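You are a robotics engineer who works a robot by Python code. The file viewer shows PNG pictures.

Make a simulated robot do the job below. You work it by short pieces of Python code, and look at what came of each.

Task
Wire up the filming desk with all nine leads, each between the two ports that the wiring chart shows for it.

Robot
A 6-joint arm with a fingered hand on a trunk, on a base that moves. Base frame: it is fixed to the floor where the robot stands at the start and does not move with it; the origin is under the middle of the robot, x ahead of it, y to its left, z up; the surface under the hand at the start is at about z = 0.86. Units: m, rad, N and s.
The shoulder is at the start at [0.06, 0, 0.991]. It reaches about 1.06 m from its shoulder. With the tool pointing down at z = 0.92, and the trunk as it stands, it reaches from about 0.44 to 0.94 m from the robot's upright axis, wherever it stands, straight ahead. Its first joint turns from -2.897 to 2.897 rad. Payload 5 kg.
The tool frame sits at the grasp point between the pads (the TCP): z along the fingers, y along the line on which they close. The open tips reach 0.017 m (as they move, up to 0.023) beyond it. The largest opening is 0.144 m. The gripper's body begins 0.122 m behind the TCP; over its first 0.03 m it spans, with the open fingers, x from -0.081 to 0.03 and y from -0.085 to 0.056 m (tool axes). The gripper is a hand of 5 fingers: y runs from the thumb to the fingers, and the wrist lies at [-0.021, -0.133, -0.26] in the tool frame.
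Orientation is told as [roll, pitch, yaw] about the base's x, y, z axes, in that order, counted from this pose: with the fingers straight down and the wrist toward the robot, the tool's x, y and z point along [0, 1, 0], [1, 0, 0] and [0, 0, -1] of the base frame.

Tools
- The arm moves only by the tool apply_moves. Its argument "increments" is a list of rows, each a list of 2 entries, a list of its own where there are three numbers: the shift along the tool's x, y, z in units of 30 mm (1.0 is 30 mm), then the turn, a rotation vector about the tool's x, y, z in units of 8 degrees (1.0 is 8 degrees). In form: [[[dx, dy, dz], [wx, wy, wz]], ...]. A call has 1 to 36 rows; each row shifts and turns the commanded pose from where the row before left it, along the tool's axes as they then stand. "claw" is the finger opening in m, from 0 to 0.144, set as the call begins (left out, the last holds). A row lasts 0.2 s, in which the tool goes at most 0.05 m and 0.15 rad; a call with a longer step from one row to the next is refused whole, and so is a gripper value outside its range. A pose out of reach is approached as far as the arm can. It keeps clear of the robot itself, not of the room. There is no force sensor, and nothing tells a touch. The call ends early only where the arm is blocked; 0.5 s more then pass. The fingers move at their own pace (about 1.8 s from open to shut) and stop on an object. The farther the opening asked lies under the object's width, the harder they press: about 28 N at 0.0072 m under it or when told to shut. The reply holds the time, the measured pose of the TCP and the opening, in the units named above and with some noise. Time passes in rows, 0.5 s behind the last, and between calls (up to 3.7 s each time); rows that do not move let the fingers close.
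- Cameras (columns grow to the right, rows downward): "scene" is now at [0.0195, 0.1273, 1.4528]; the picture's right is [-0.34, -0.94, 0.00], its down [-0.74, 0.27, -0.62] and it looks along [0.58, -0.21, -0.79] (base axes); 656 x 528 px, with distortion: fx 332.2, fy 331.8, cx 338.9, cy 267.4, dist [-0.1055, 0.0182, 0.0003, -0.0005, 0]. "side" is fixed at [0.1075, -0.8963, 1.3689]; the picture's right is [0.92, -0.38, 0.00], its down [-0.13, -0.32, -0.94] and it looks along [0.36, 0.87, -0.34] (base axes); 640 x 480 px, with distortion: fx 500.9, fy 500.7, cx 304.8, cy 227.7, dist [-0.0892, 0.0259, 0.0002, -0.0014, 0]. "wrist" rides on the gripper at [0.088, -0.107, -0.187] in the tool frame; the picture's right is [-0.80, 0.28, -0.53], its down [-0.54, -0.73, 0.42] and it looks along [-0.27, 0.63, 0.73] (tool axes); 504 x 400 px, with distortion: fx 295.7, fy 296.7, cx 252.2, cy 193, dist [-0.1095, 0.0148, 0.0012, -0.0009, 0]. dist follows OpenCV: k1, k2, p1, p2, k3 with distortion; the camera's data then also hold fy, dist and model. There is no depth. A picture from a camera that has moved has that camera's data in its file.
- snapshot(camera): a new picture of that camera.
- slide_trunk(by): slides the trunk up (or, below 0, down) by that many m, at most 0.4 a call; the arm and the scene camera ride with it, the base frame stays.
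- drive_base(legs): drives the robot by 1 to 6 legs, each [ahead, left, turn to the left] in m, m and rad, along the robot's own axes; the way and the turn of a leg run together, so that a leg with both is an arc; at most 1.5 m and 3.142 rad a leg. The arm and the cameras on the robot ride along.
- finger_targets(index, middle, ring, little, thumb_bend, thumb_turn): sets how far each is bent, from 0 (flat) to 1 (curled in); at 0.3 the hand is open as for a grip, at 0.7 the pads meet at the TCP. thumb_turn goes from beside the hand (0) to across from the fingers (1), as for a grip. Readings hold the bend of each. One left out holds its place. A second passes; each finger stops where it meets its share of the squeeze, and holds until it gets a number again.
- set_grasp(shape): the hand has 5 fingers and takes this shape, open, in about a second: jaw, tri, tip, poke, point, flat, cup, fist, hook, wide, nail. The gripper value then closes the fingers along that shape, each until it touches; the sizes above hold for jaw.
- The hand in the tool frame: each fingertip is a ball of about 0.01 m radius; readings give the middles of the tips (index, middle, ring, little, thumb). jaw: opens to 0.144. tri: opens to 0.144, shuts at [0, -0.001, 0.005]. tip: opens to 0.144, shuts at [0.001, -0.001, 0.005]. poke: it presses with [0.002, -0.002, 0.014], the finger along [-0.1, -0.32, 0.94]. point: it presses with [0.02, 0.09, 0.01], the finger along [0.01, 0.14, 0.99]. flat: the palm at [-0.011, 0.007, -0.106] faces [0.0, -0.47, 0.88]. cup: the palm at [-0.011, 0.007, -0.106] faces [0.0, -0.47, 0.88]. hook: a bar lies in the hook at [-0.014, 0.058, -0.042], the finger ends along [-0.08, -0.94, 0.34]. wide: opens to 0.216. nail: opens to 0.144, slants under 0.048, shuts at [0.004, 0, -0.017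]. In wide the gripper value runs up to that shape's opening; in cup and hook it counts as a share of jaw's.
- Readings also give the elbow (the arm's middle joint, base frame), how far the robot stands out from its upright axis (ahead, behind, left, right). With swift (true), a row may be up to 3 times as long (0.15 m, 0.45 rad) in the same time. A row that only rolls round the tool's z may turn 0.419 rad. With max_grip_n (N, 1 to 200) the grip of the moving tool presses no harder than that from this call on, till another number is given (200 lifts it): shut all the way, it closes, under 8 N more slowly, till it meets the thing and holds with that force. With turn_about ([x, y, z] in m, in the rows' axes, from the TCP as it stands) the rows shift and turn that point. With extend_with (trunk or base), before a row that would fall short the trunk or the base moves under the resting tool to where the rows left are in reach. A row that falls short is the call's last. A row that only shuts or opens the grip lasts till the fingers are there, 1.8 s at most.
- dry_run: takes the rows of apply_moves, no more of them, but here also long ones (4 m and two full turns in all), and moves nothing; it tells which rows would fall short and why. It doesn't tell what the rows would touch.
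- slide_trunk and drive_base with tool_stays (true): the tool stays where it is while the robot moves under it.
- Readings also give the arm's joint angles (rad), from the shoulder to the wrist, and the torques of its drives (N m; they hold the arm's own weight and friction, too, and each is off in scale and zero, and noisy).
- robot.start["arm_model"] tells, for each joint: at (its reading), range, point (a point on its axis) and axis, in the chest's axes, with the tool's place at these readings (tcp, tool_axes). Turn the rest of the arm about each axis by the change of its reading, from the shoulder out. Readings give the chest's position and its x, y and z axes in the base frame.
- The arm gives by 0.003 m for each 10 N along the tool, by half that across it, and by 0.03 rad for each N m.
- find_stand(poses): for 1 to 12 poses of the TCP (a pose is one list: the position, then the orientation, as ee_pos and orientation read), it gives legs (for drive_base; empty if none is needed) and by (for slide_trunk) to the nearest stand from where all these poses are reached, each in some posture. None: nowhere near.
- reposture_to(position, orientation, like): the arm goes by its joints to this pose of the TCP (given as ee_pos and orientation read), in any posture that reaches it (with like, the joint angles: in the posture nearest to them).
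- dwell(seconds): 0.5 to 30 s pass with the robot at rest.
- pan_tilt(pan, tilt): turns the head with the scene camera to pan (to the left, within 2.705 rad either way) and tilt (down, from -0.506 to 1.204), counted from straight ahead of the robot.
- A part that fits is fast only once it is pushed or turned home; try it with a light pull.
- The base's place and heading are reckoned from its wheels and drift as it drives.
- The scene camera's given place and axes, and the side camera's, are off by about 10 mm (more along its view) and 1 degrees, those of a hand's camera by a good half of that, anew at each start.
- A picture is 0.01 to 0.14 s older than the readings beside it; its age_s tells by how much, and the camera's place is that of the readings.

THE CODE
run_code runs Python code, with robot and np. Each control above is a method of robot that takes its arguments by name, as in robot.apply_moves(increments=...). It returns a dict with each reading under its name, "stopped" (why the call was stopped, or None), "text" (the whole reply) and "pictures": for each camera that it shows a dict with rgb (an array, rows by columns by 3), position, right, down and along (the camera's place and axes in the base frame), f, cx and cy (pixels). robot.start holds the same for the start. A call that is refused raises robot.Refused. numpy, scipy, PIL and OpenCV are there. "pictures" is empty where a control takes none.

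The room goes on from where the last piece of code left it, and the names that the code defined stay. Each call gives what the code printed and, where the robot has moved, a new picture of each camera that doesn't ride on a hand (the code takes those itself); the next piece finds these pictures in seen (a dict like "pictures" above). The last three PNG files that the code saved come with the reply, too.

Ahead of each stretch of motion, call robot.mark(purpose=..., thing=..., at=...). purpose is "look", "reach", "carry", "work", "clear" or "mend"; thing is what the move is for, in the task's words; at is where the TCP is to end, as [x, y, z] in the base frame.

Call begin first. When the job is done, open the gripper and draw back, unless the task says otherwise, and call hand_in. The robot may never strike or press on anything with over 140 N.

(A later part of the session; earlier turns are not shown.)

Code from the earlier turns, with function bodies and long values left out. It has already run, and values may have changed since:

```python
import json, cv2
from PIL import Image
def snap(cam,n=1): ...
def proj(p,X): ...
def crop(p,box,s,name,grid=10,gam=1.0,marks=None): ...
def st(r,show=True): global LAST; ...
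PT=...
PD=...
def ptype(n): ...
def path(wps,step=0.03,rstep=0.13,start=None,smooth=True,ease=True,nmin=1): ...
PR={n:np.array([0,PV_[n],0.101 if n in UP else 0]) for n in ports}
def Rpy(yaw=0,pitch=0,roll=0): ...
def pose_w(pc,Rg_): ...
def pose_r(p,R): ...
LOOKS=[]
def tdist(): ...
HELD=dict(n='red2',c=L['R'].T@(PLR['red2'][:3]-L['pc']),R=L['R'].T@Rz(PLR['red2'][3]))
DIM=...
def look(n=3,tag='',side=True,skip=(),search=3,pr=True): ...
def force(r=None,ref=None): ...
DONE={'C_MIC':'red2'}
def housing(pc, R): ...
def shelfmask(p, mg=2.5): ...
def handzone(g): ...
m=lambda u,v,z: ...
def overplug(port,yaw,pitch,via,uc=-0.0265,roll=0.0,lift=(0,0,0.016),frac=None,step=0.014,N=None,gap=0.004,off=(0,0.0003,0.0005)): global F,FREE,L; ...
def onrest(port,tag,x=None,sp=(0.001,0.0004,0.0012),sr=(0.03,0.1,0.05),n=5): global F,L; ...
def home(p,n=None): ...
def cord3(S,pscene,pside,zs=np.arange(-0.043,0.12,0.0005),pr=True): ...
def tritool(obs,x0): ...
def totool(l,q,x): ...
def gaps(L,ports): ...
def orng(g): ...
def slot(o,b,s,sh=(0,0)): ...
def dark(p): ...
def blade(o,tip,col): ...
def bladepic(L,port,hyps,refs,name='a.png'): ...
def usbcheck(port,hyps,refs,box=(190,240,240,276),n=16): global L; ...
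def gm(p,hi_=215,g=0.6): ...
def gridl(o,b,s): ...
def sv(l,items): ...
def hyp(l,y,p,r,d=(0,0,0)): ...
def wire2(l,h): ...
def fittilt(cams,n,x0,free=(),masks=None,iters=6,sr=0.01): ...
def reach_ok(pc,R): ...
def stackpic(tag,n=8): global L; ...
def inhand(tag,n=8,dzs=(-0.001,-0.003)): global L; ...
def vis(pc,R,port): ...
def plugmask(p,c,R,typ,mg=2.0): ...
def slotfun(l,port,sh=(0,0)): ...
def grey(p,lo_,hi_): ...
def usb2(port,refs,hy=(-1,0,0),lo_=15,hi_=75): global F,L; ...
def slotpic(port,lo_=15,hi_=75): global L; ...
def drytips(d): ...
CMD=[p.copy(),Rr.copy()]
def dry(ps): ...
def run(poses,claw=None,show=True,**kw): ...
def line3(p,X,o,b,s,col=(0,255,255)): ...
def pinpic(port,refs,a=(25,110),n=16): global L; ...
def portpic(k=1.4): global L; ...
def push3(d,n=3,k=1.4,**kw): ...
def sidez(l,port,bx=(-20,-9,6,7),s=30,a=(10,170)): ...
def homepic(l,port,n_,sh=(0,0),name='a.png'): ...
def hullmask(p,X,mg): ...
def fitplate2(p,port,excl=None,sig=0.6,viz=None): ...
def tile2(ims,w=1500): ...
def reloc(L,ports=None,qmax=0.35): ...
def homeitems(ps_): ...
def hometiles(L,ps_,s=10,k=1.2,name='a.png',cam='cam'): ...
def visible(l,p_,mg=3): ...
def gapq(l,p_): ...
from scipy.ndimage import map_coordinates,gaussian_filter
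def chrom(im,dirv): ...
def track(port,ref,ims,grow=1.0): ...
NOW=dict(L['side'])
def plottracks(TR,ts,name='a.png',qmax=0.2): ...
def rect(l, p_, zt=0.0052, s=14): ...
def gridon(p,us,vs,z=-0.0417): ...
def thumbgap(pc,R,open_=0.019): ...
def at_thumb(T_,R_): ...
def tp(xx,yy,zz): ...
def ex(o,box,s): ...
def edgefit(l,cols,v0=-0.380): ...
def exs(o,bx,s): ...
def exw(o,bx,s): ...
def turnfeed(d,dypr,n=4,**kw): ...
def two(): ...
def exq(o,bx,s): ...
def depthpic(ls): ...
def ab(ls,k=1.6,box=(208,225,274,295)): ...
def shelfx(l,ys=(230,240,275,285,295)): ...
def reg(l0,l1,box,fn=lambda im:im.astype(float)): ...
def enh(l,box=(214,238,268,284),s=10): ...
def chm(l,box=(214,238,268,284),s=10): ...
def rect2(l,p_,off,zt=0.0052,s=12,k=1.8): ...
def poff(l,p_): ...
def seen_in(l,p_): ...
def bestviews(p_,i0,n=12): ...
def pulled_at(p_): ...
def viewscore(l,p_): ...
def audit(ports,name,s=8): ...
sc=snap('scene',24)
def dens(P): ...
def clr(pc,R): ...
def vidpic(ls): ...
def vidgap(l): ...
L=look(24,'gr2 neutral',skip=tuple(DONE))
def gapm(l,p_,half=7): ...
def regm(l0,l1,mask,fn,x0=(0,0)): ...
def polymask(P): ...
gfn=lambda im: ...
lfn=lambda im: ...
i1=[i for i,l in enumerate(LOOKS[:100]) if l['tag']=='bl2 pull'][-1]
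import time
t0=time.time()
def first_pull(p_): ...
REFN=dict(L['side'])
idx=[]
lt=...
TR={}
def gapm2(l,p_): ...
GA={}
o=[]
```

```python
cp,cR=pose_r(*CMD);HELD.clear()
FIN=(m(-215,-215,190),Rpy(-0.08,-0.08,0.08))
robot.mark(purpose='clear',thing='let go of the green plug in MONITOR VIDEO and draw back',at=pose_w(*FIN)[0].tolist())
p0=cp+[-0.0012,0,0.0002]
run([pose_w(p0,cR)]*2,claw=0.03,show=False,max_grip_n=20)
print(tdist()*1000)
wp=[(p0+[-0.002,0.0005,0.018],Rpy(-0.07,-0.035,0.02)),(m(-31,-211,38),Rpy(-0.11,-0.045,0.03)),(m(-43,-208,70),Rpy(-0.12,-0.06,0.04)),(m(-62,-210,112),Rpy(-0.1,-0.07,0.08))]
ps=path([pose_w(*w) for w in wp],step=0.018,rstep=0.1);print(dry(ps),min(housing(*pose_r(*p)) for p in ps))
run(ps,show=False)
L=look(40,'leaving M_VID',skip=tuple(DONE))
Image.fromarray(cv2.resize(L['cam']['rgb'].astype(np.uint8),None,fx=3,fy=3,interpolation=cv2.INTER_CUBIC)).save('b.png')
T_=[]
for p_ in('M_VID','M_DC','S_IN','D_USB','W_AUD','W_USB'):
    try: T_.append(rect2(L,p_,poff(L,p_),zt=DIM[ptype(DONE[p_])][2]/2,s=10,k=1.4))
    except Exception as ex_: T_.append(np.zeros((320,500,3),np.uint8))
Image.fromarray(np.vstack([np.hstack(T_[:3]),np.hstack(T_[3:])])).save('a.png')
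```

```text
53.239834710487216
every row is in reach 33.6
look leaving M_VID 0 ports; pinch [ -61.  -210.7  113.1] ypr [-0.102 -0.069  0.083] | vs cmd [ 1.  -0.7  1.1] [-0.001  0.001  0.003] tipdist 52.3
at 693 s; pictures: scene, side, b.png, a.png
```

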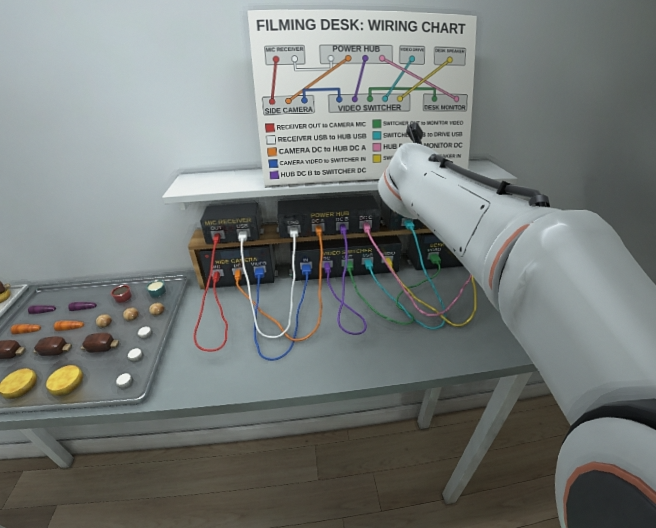

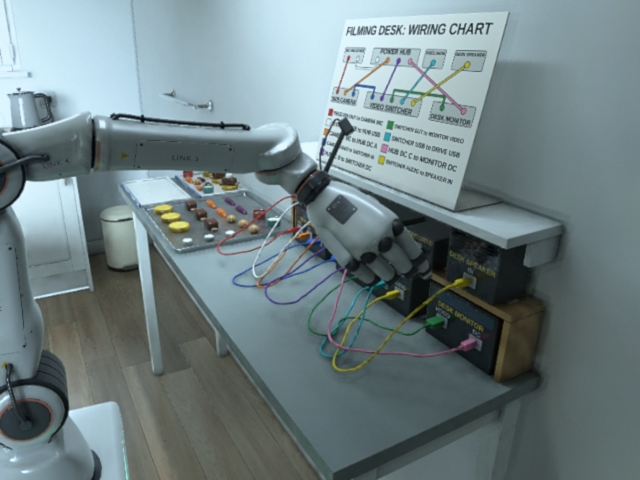

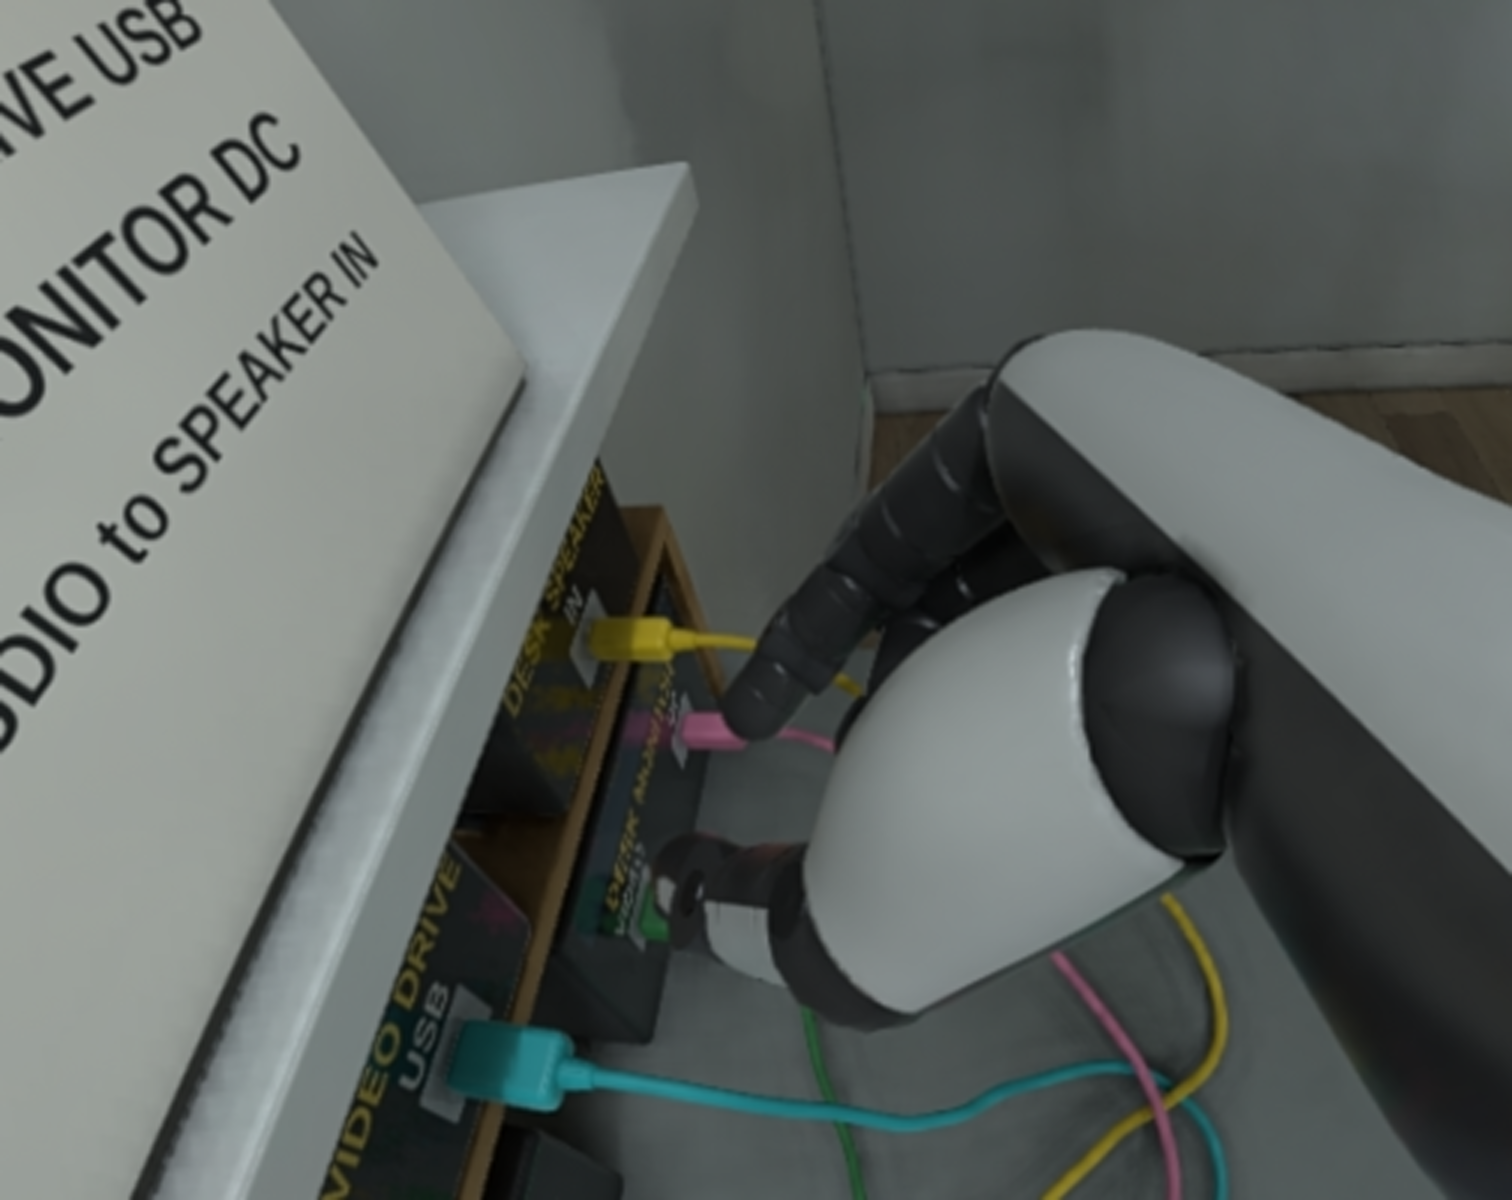

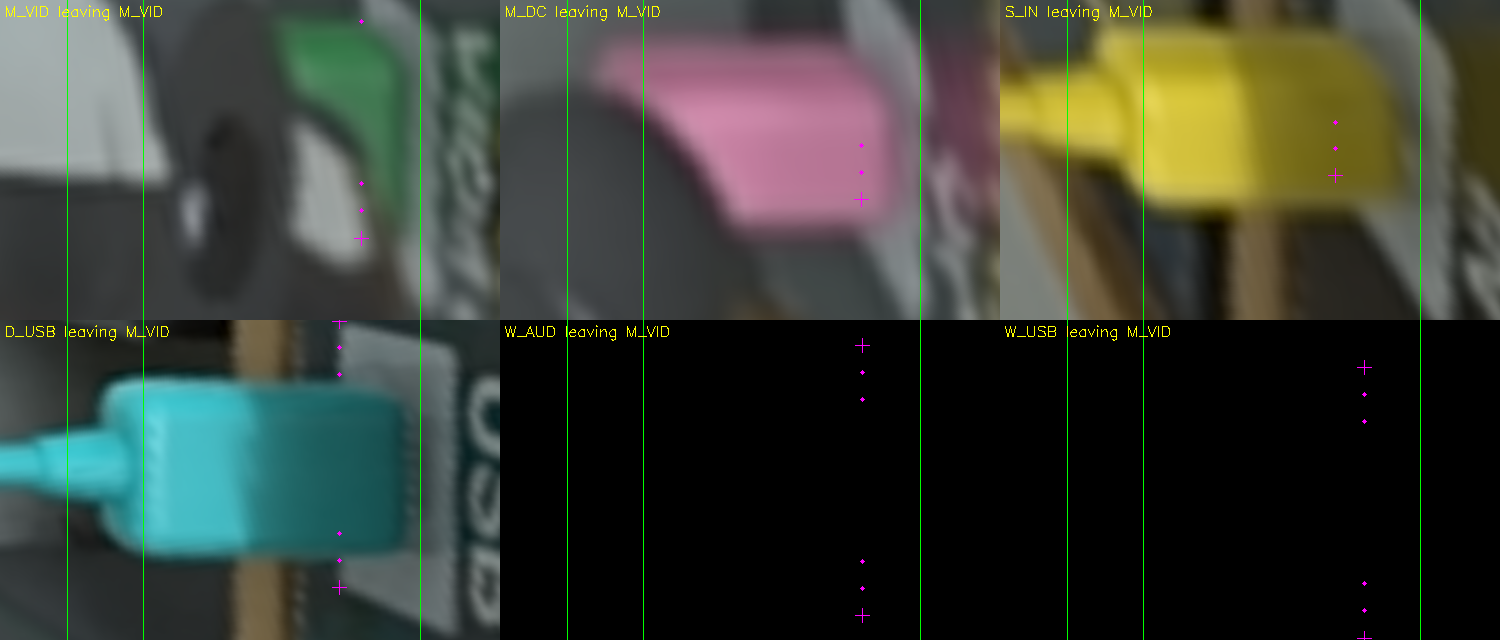

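```python
FIN=(m(-225,-235,215),Rpy(-0.05,-0.08,0.10))
robot.mark(purpose='clear',thing='draw the open hand back from the wired desk',at=pose_w(*FIN)[0].tolist())
ps1=path([pose_w(m(-100,-213,150),Rpy(-0.09,-0.07,0.08)),pose_w(*FIN)],step=0.03,rstep=0.1);d_=dry(ps1);print(d_,len(ps1));assert 'every row' in d_
run(ps1[:2],show=False) if False else None
run(ps1,claw=0.09,show=False)
L=look(40,'final',skip=tuple(DONE));L['side']['rgb']=snap('side',40)['rgb'];sc=snap('scene',24)
print(LAST['gripper_width'])
for p_ in DONE:
    if p_!='S_IN': print(p_,track(p_,REFN,[L['side']['rgb']]).round(2))
Image.fromarray(crop(L['side'],np.array((270,180,520,400),float),6,None)).save('a.png')
Image.fromarray(crop(sc,np.array((180,180,510,370),float),5,None,gam=0.8)).save('b.png')
Image.fromarray(cv2.resize(L['cam']['rgb'].astype(np.uint8),None,fx=3,fy=3,interpolation=cv2.INTER_CUBIC)).save('c.png')
```

```text
would fall short: row 8, 9 (row 8: the arm would meet the robot's body; short by 0.011 m and 0.0 rad; the last pose is in reach with the trunk moved by -0.1 m; with extend_with the robot looks for a p 9
Traceback (most recent call last):
  File "code604", line 3, in <module>
    ps1=path([pose_w(m(-100,-213,150),Rpy(-0.09,-0.07,0.08)),pose_w(*FIN)],step=0.03,rstep=0.1);d_=dry(ps1);print(d_,len(ps1));assert 'every row' in d_
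                                                                                                                                      ^^^^^^^^^^^^^^^^^
AssertionError
at 693 s; pictures: scene, side
```

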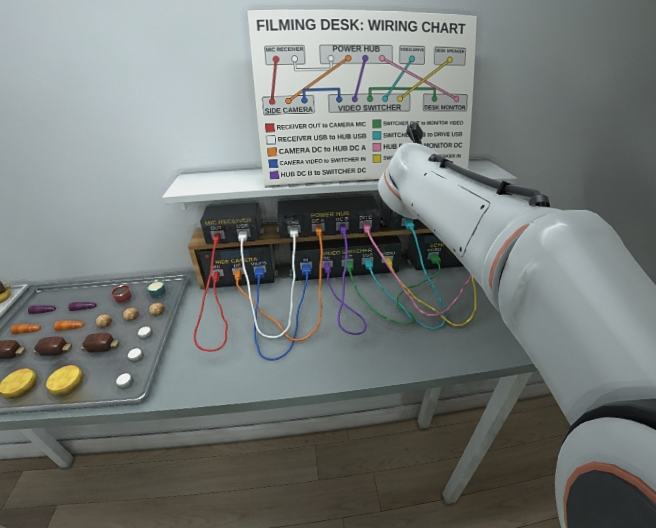

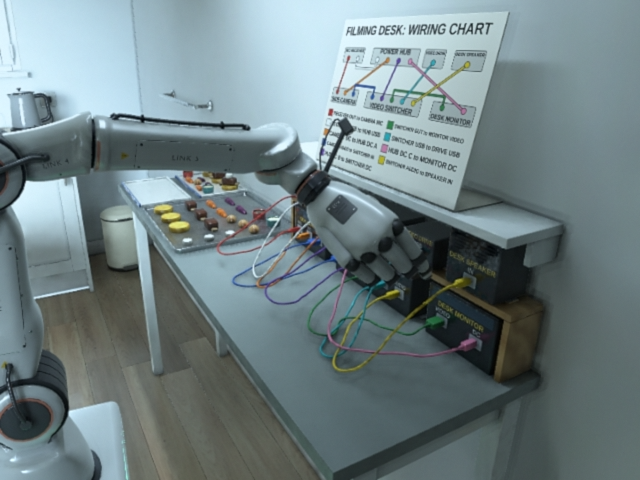

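```python
for FIN in[(m(-185,-255,185),Rpy(0.0,-0.03,0.10)),(m(-170,-250,175),Rpy(0.0,-0.03,0.10)),(m(-150,-245,170),Rpy(0.0,-0.03,0.10))]:
    ps1=path([pose_w(m(-92,-215,150),Rpy(-0.08,-0.06,0.08)),pose_w(*FIN)],step=0.028,rstep=0.1);d_=dry(ps1);print(d_,len(ps1))
    if 'every row' in d_: break
assert 'every row' in d_
robot.mark(purpose='clear',thing='draw the open hand back from the wired desk',at=pose_w(*FIN)[0].tolist())
run(ps1,claw=0.08,show=False)
L=look(40,'final',skip=tuple(DONE));L['side']['rgb']=snap('side',40)['rgb'];sc=snap('scene',24)
print(LAST['gripper_width'])
for p_ in DONE:
    if p_!='S_IN': print(p_,track(p_,REFN,[L['side']['rgb']]).round(2))
Image.fromarray(crop(L['side'],np.array((270,180,520,400),float),6,None)).save('a.png')
Image.fromarray(crop(sc,np.array((180,180,510,370),float),5,None,gam=0.8)).save('b.png')
Image.fromarray(cv2.resize(L['cam']['rgb'].astype(np.uint8),None,fx=3,fy=3,interpolation=cv2.INTER_CUBIC)).save('c.png')
```

```text
every row is in reach 7
look final 0 ports; pinch [-184.5 -255.6  187. ] ypr [ 0.002 -0.03   0.1  ] | vs cmd [ 0.5 -0.6  2. ] [ 0.002 -0.     0.   ] tipdist 100.5
0.0762
C_MIC [[ -4.08 -10.06   0.68]]
C_DC [[ 1.72 16.94  0.69]]
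C_VID [[ 3.57 -1.6   0.74]]
W_OUT [[-0.02 -0.01  0.04]]
M_VID [[ 4.61 -0.79  0.11]]
W_USB [[0.3  0.05 0.37]]
D_USB [[ 1.89 -0.02  0.32]]
W_AUD [[0.13 0.09 0.08]]
M_DC [[0.09 0.01 0.04]]
H_C [[1.64 1.35 0.7 ]]
H_B [[ 6.71 -0.31  0.77]]
W_DC [[9.91 7.08 0.72]]
H_A [[1.03 3.08 0.74]]
W_IN [[-4.91 -1.04  0.98]]
H_USB [[4.1  2.57 0.82]]
R_USB [[  2.03 -18.09   0.74]]
R_OUT [[-5.36  0.22  0.97]]
at 695 s; pictures: scene, side, a.png, b.png, c.png
```

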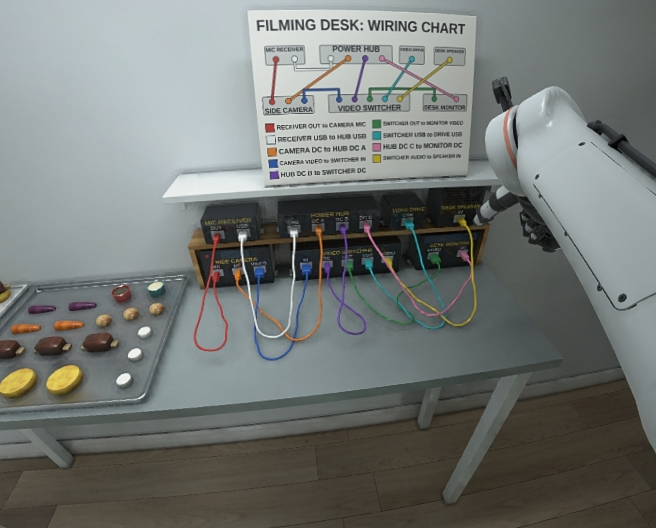

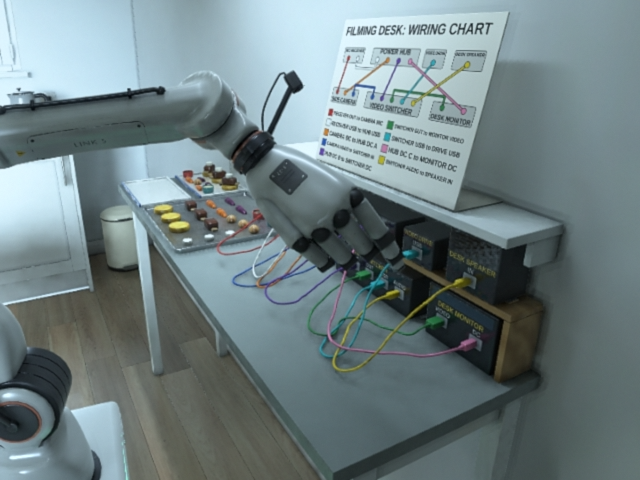

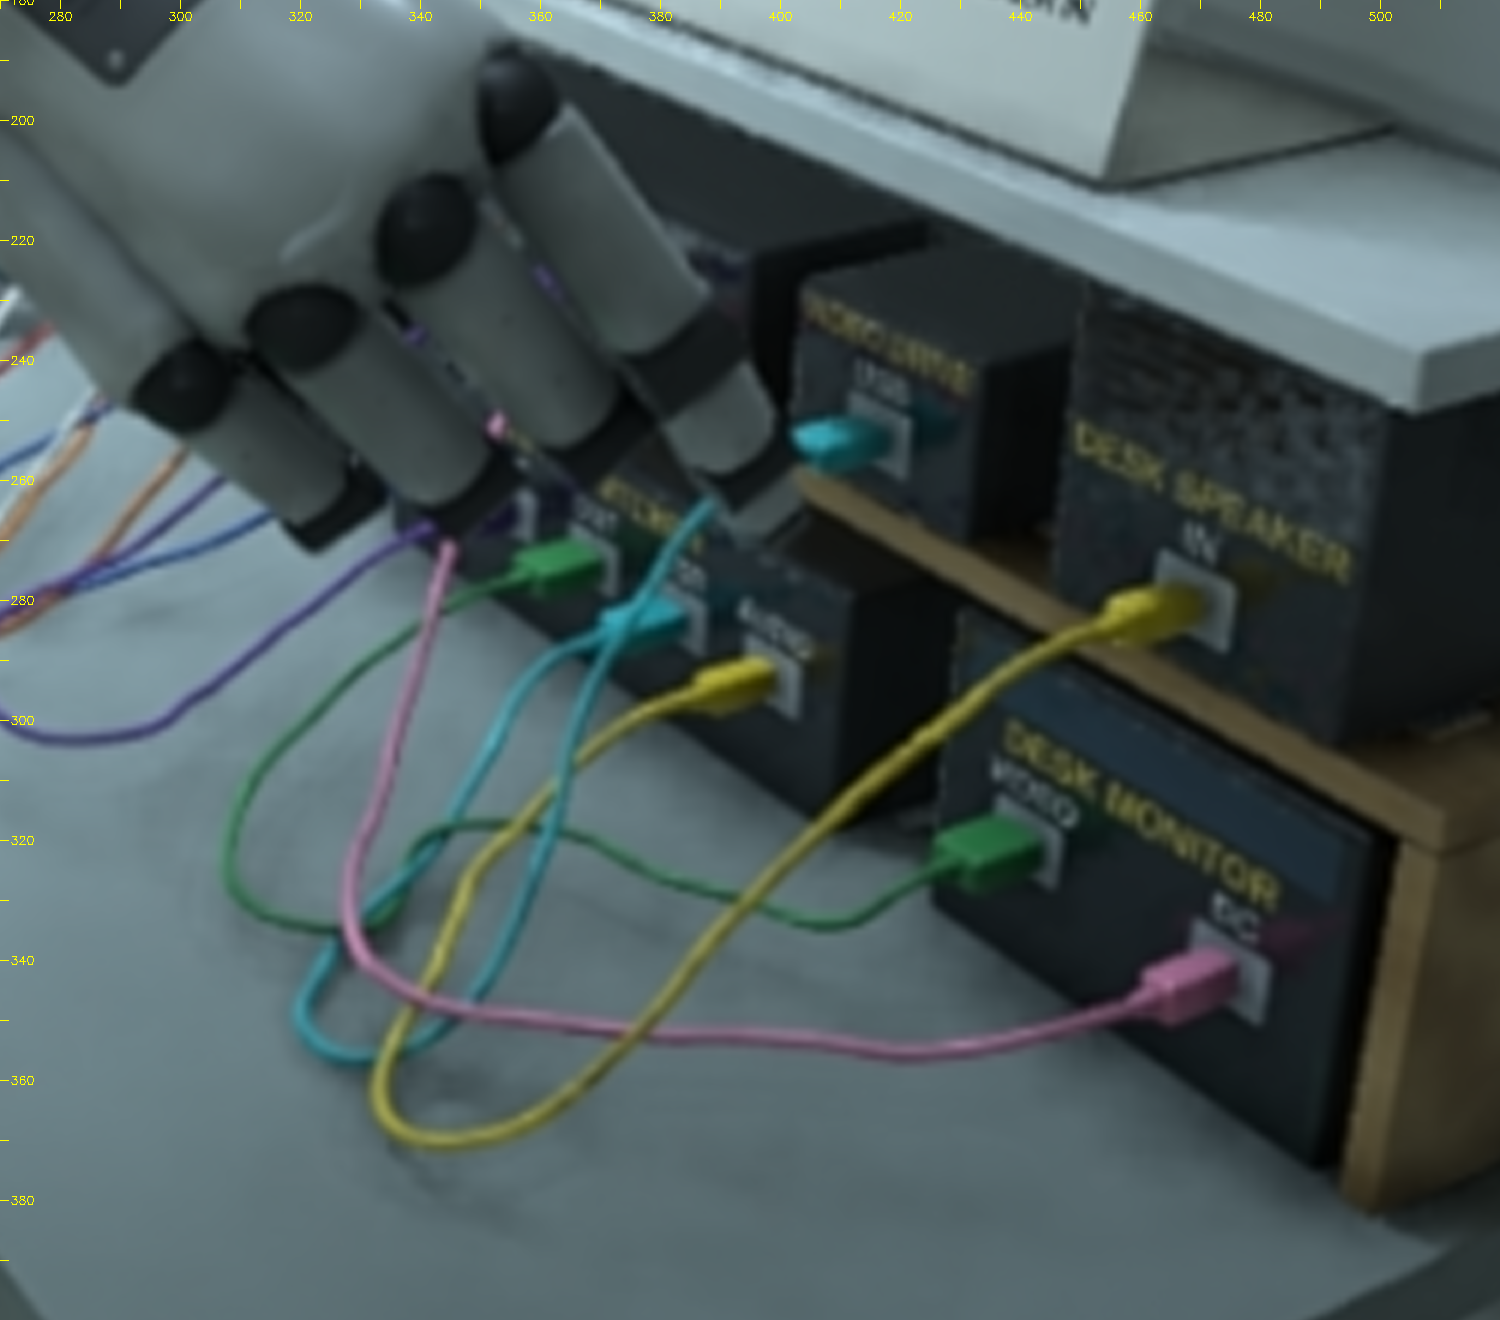

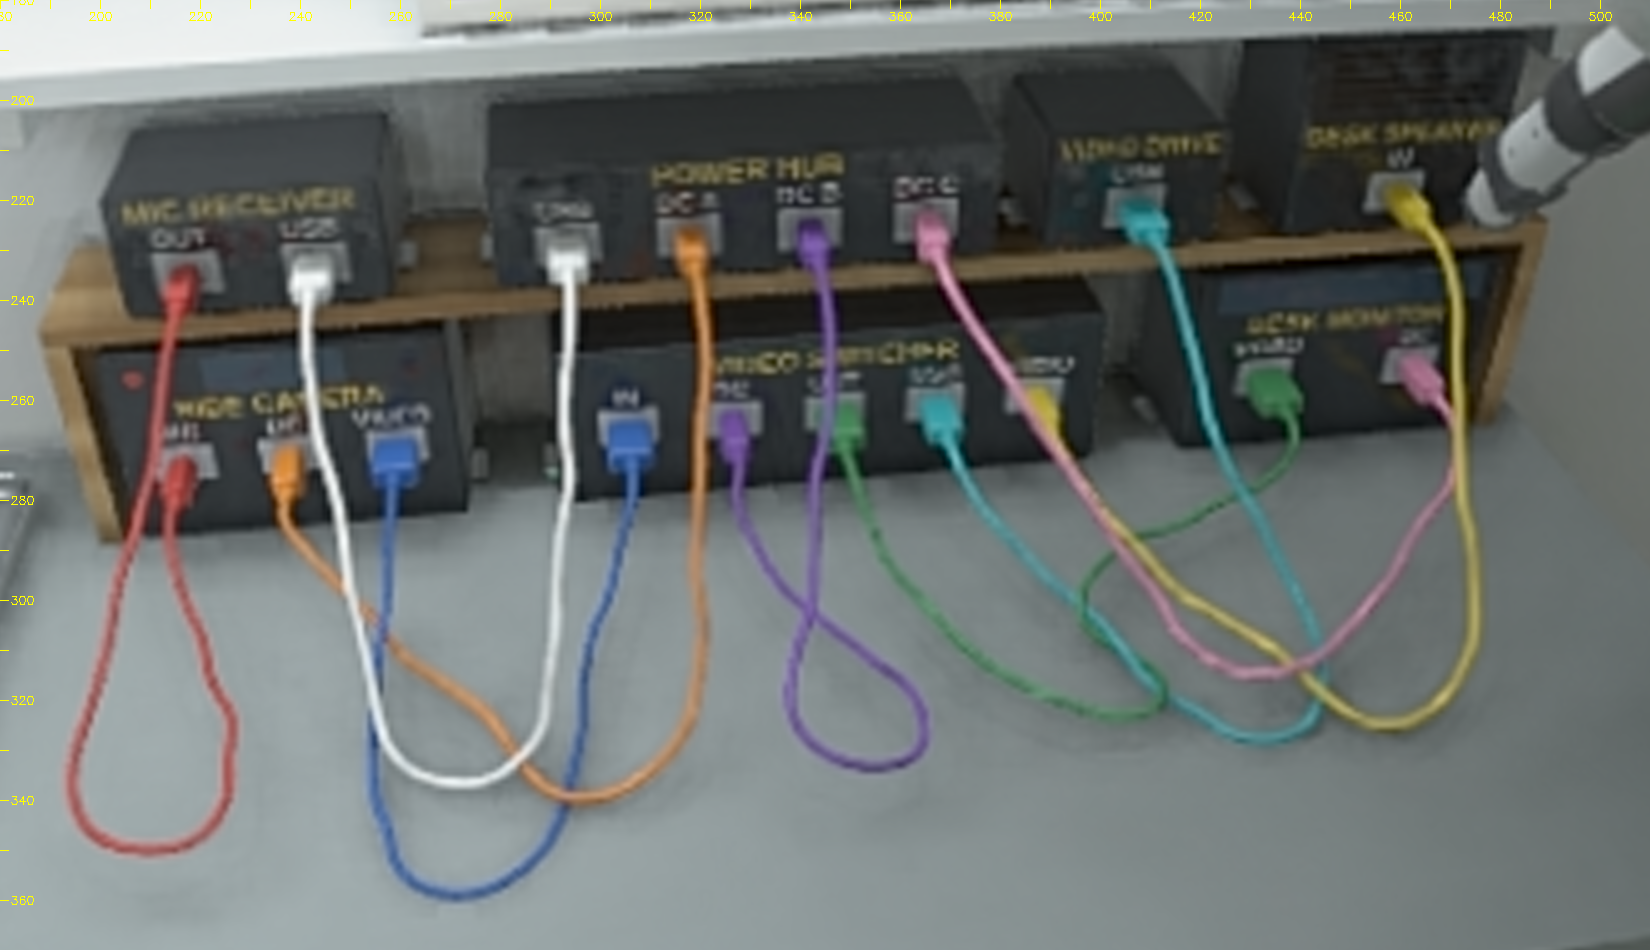

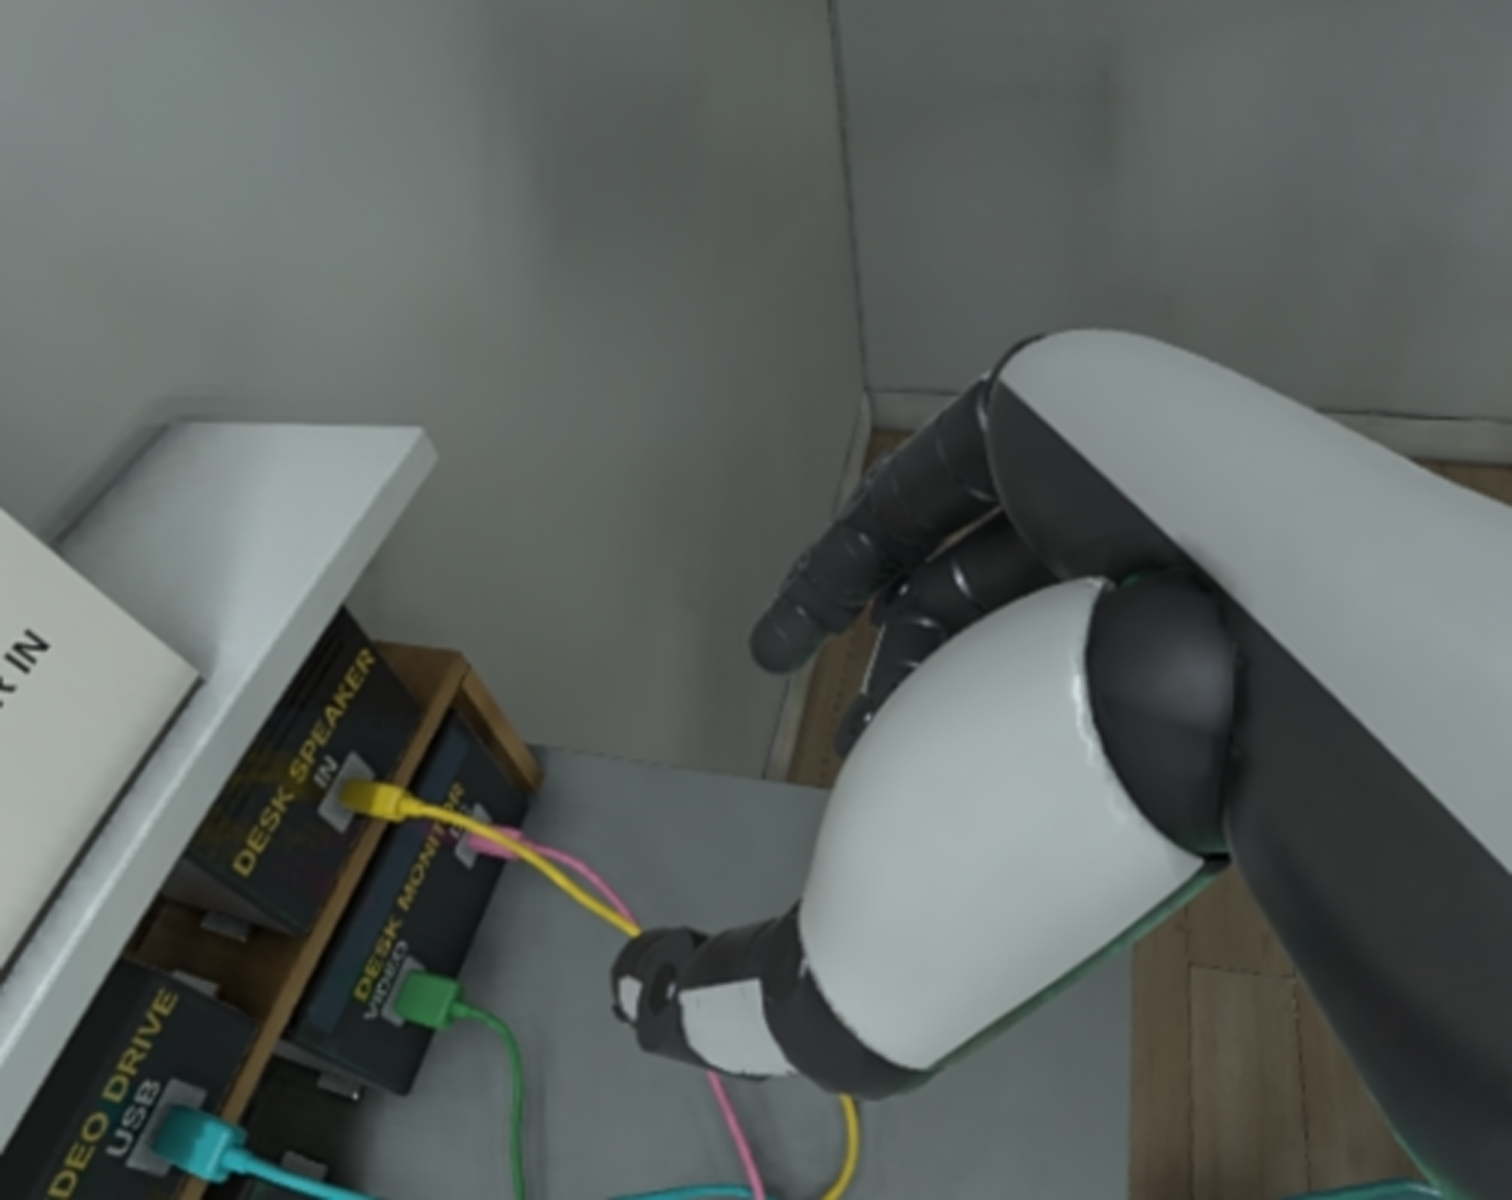

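```python
Image.fromarray(crop(sc,np.array((245,10,480,190),float),6,None)).save('a.png')
T_=[rect2(L,p_,poff(L,p_),zt=DIM[ptype(DONE[p_])][2]/2,s=10,k=1.4) for p_ in('M_VID','S_IN','D_USB')]
Image.fromarray(np.hstack(T_)).save('b.png')
for p_ in('M_VID','S_IN','D_USB'): print(p_,gapm(L,p_,4))
lv=[l for l in LOOKS if l['tag']=='verify S_IN'][-1]
r_=dict(L['side']);print('S_IN vs just after release',track('S_IN',r_,[LOOKS[-2]['side']['rgb'],[l for l in LOOKS if l['tag']=='over M_VID'][-1]['side']['rgb']]).round(2))
s0=robot.start['pictures']['side']['rgb'].astype(float)
Image.fromarray(np.hstack([cv2.resize(x[120:300,100:330].astype(np.uint8),None,fx=3.5,fy=3.5,interpolation=cv2.INTER_CUBIC) for x in(s0,L['side']['rgb'])])).save('c.png')
```

```text
M_VID (1.31, [-250.0, 64.0, 392.0])
S_IN (1.87, [-250.0, 114.0, 291.0])
D_USB (1.51, [-250.0, -16.0, 291.0])
S_IN vs just after release [[0.02 0.05 0.03]
 [0.2  0.27 0.09]]
at 695 s; pictures: a.png, b.png, c.png
```

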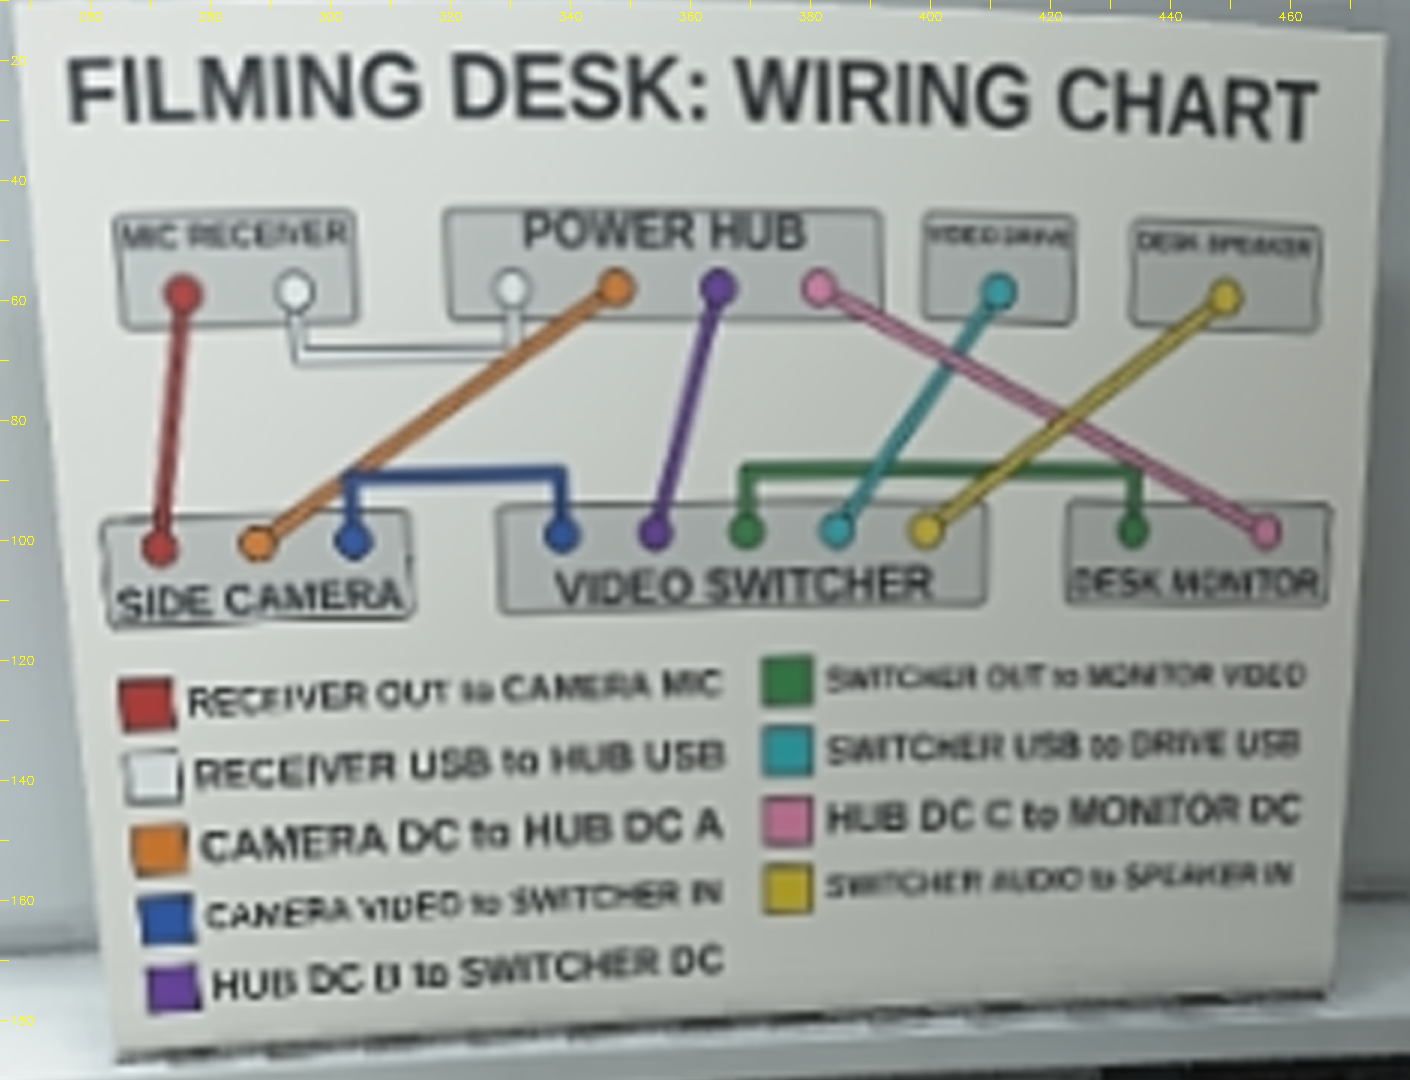

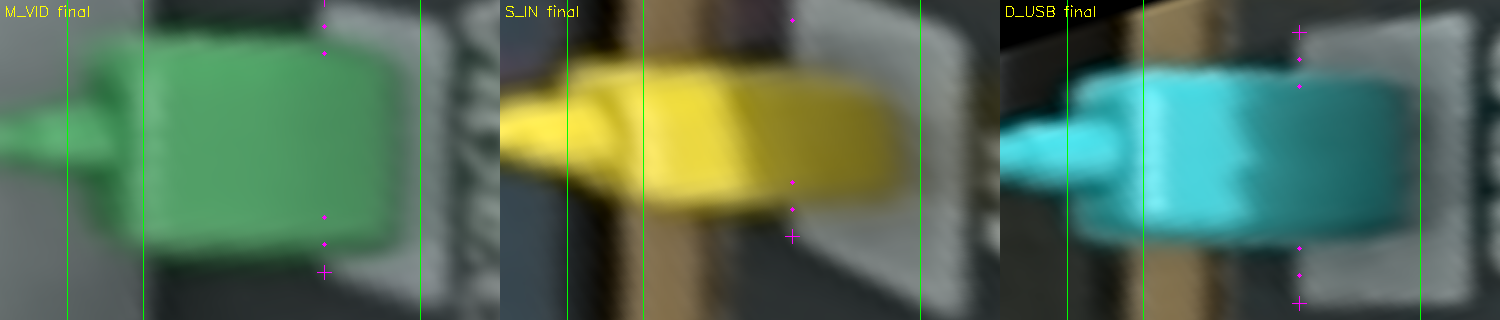

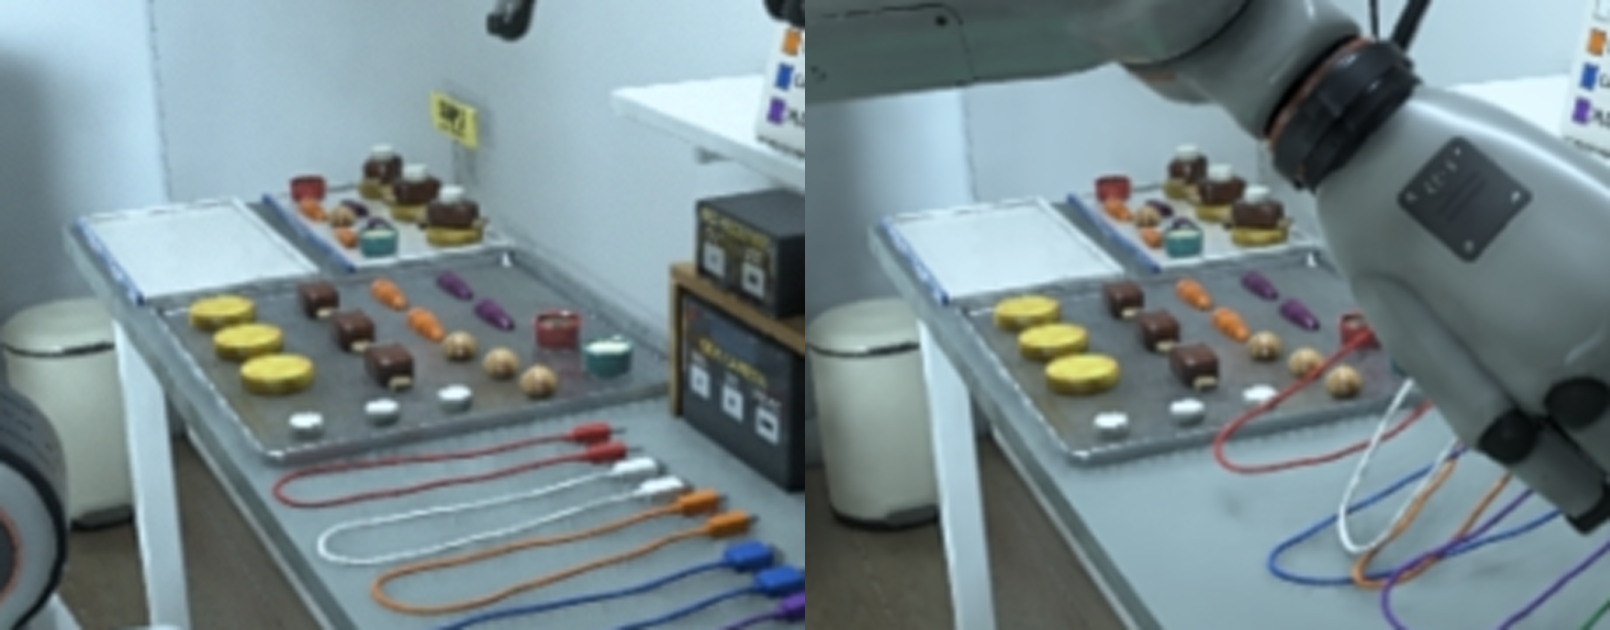

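Request:
hand_in()

```text
Handed in.
```

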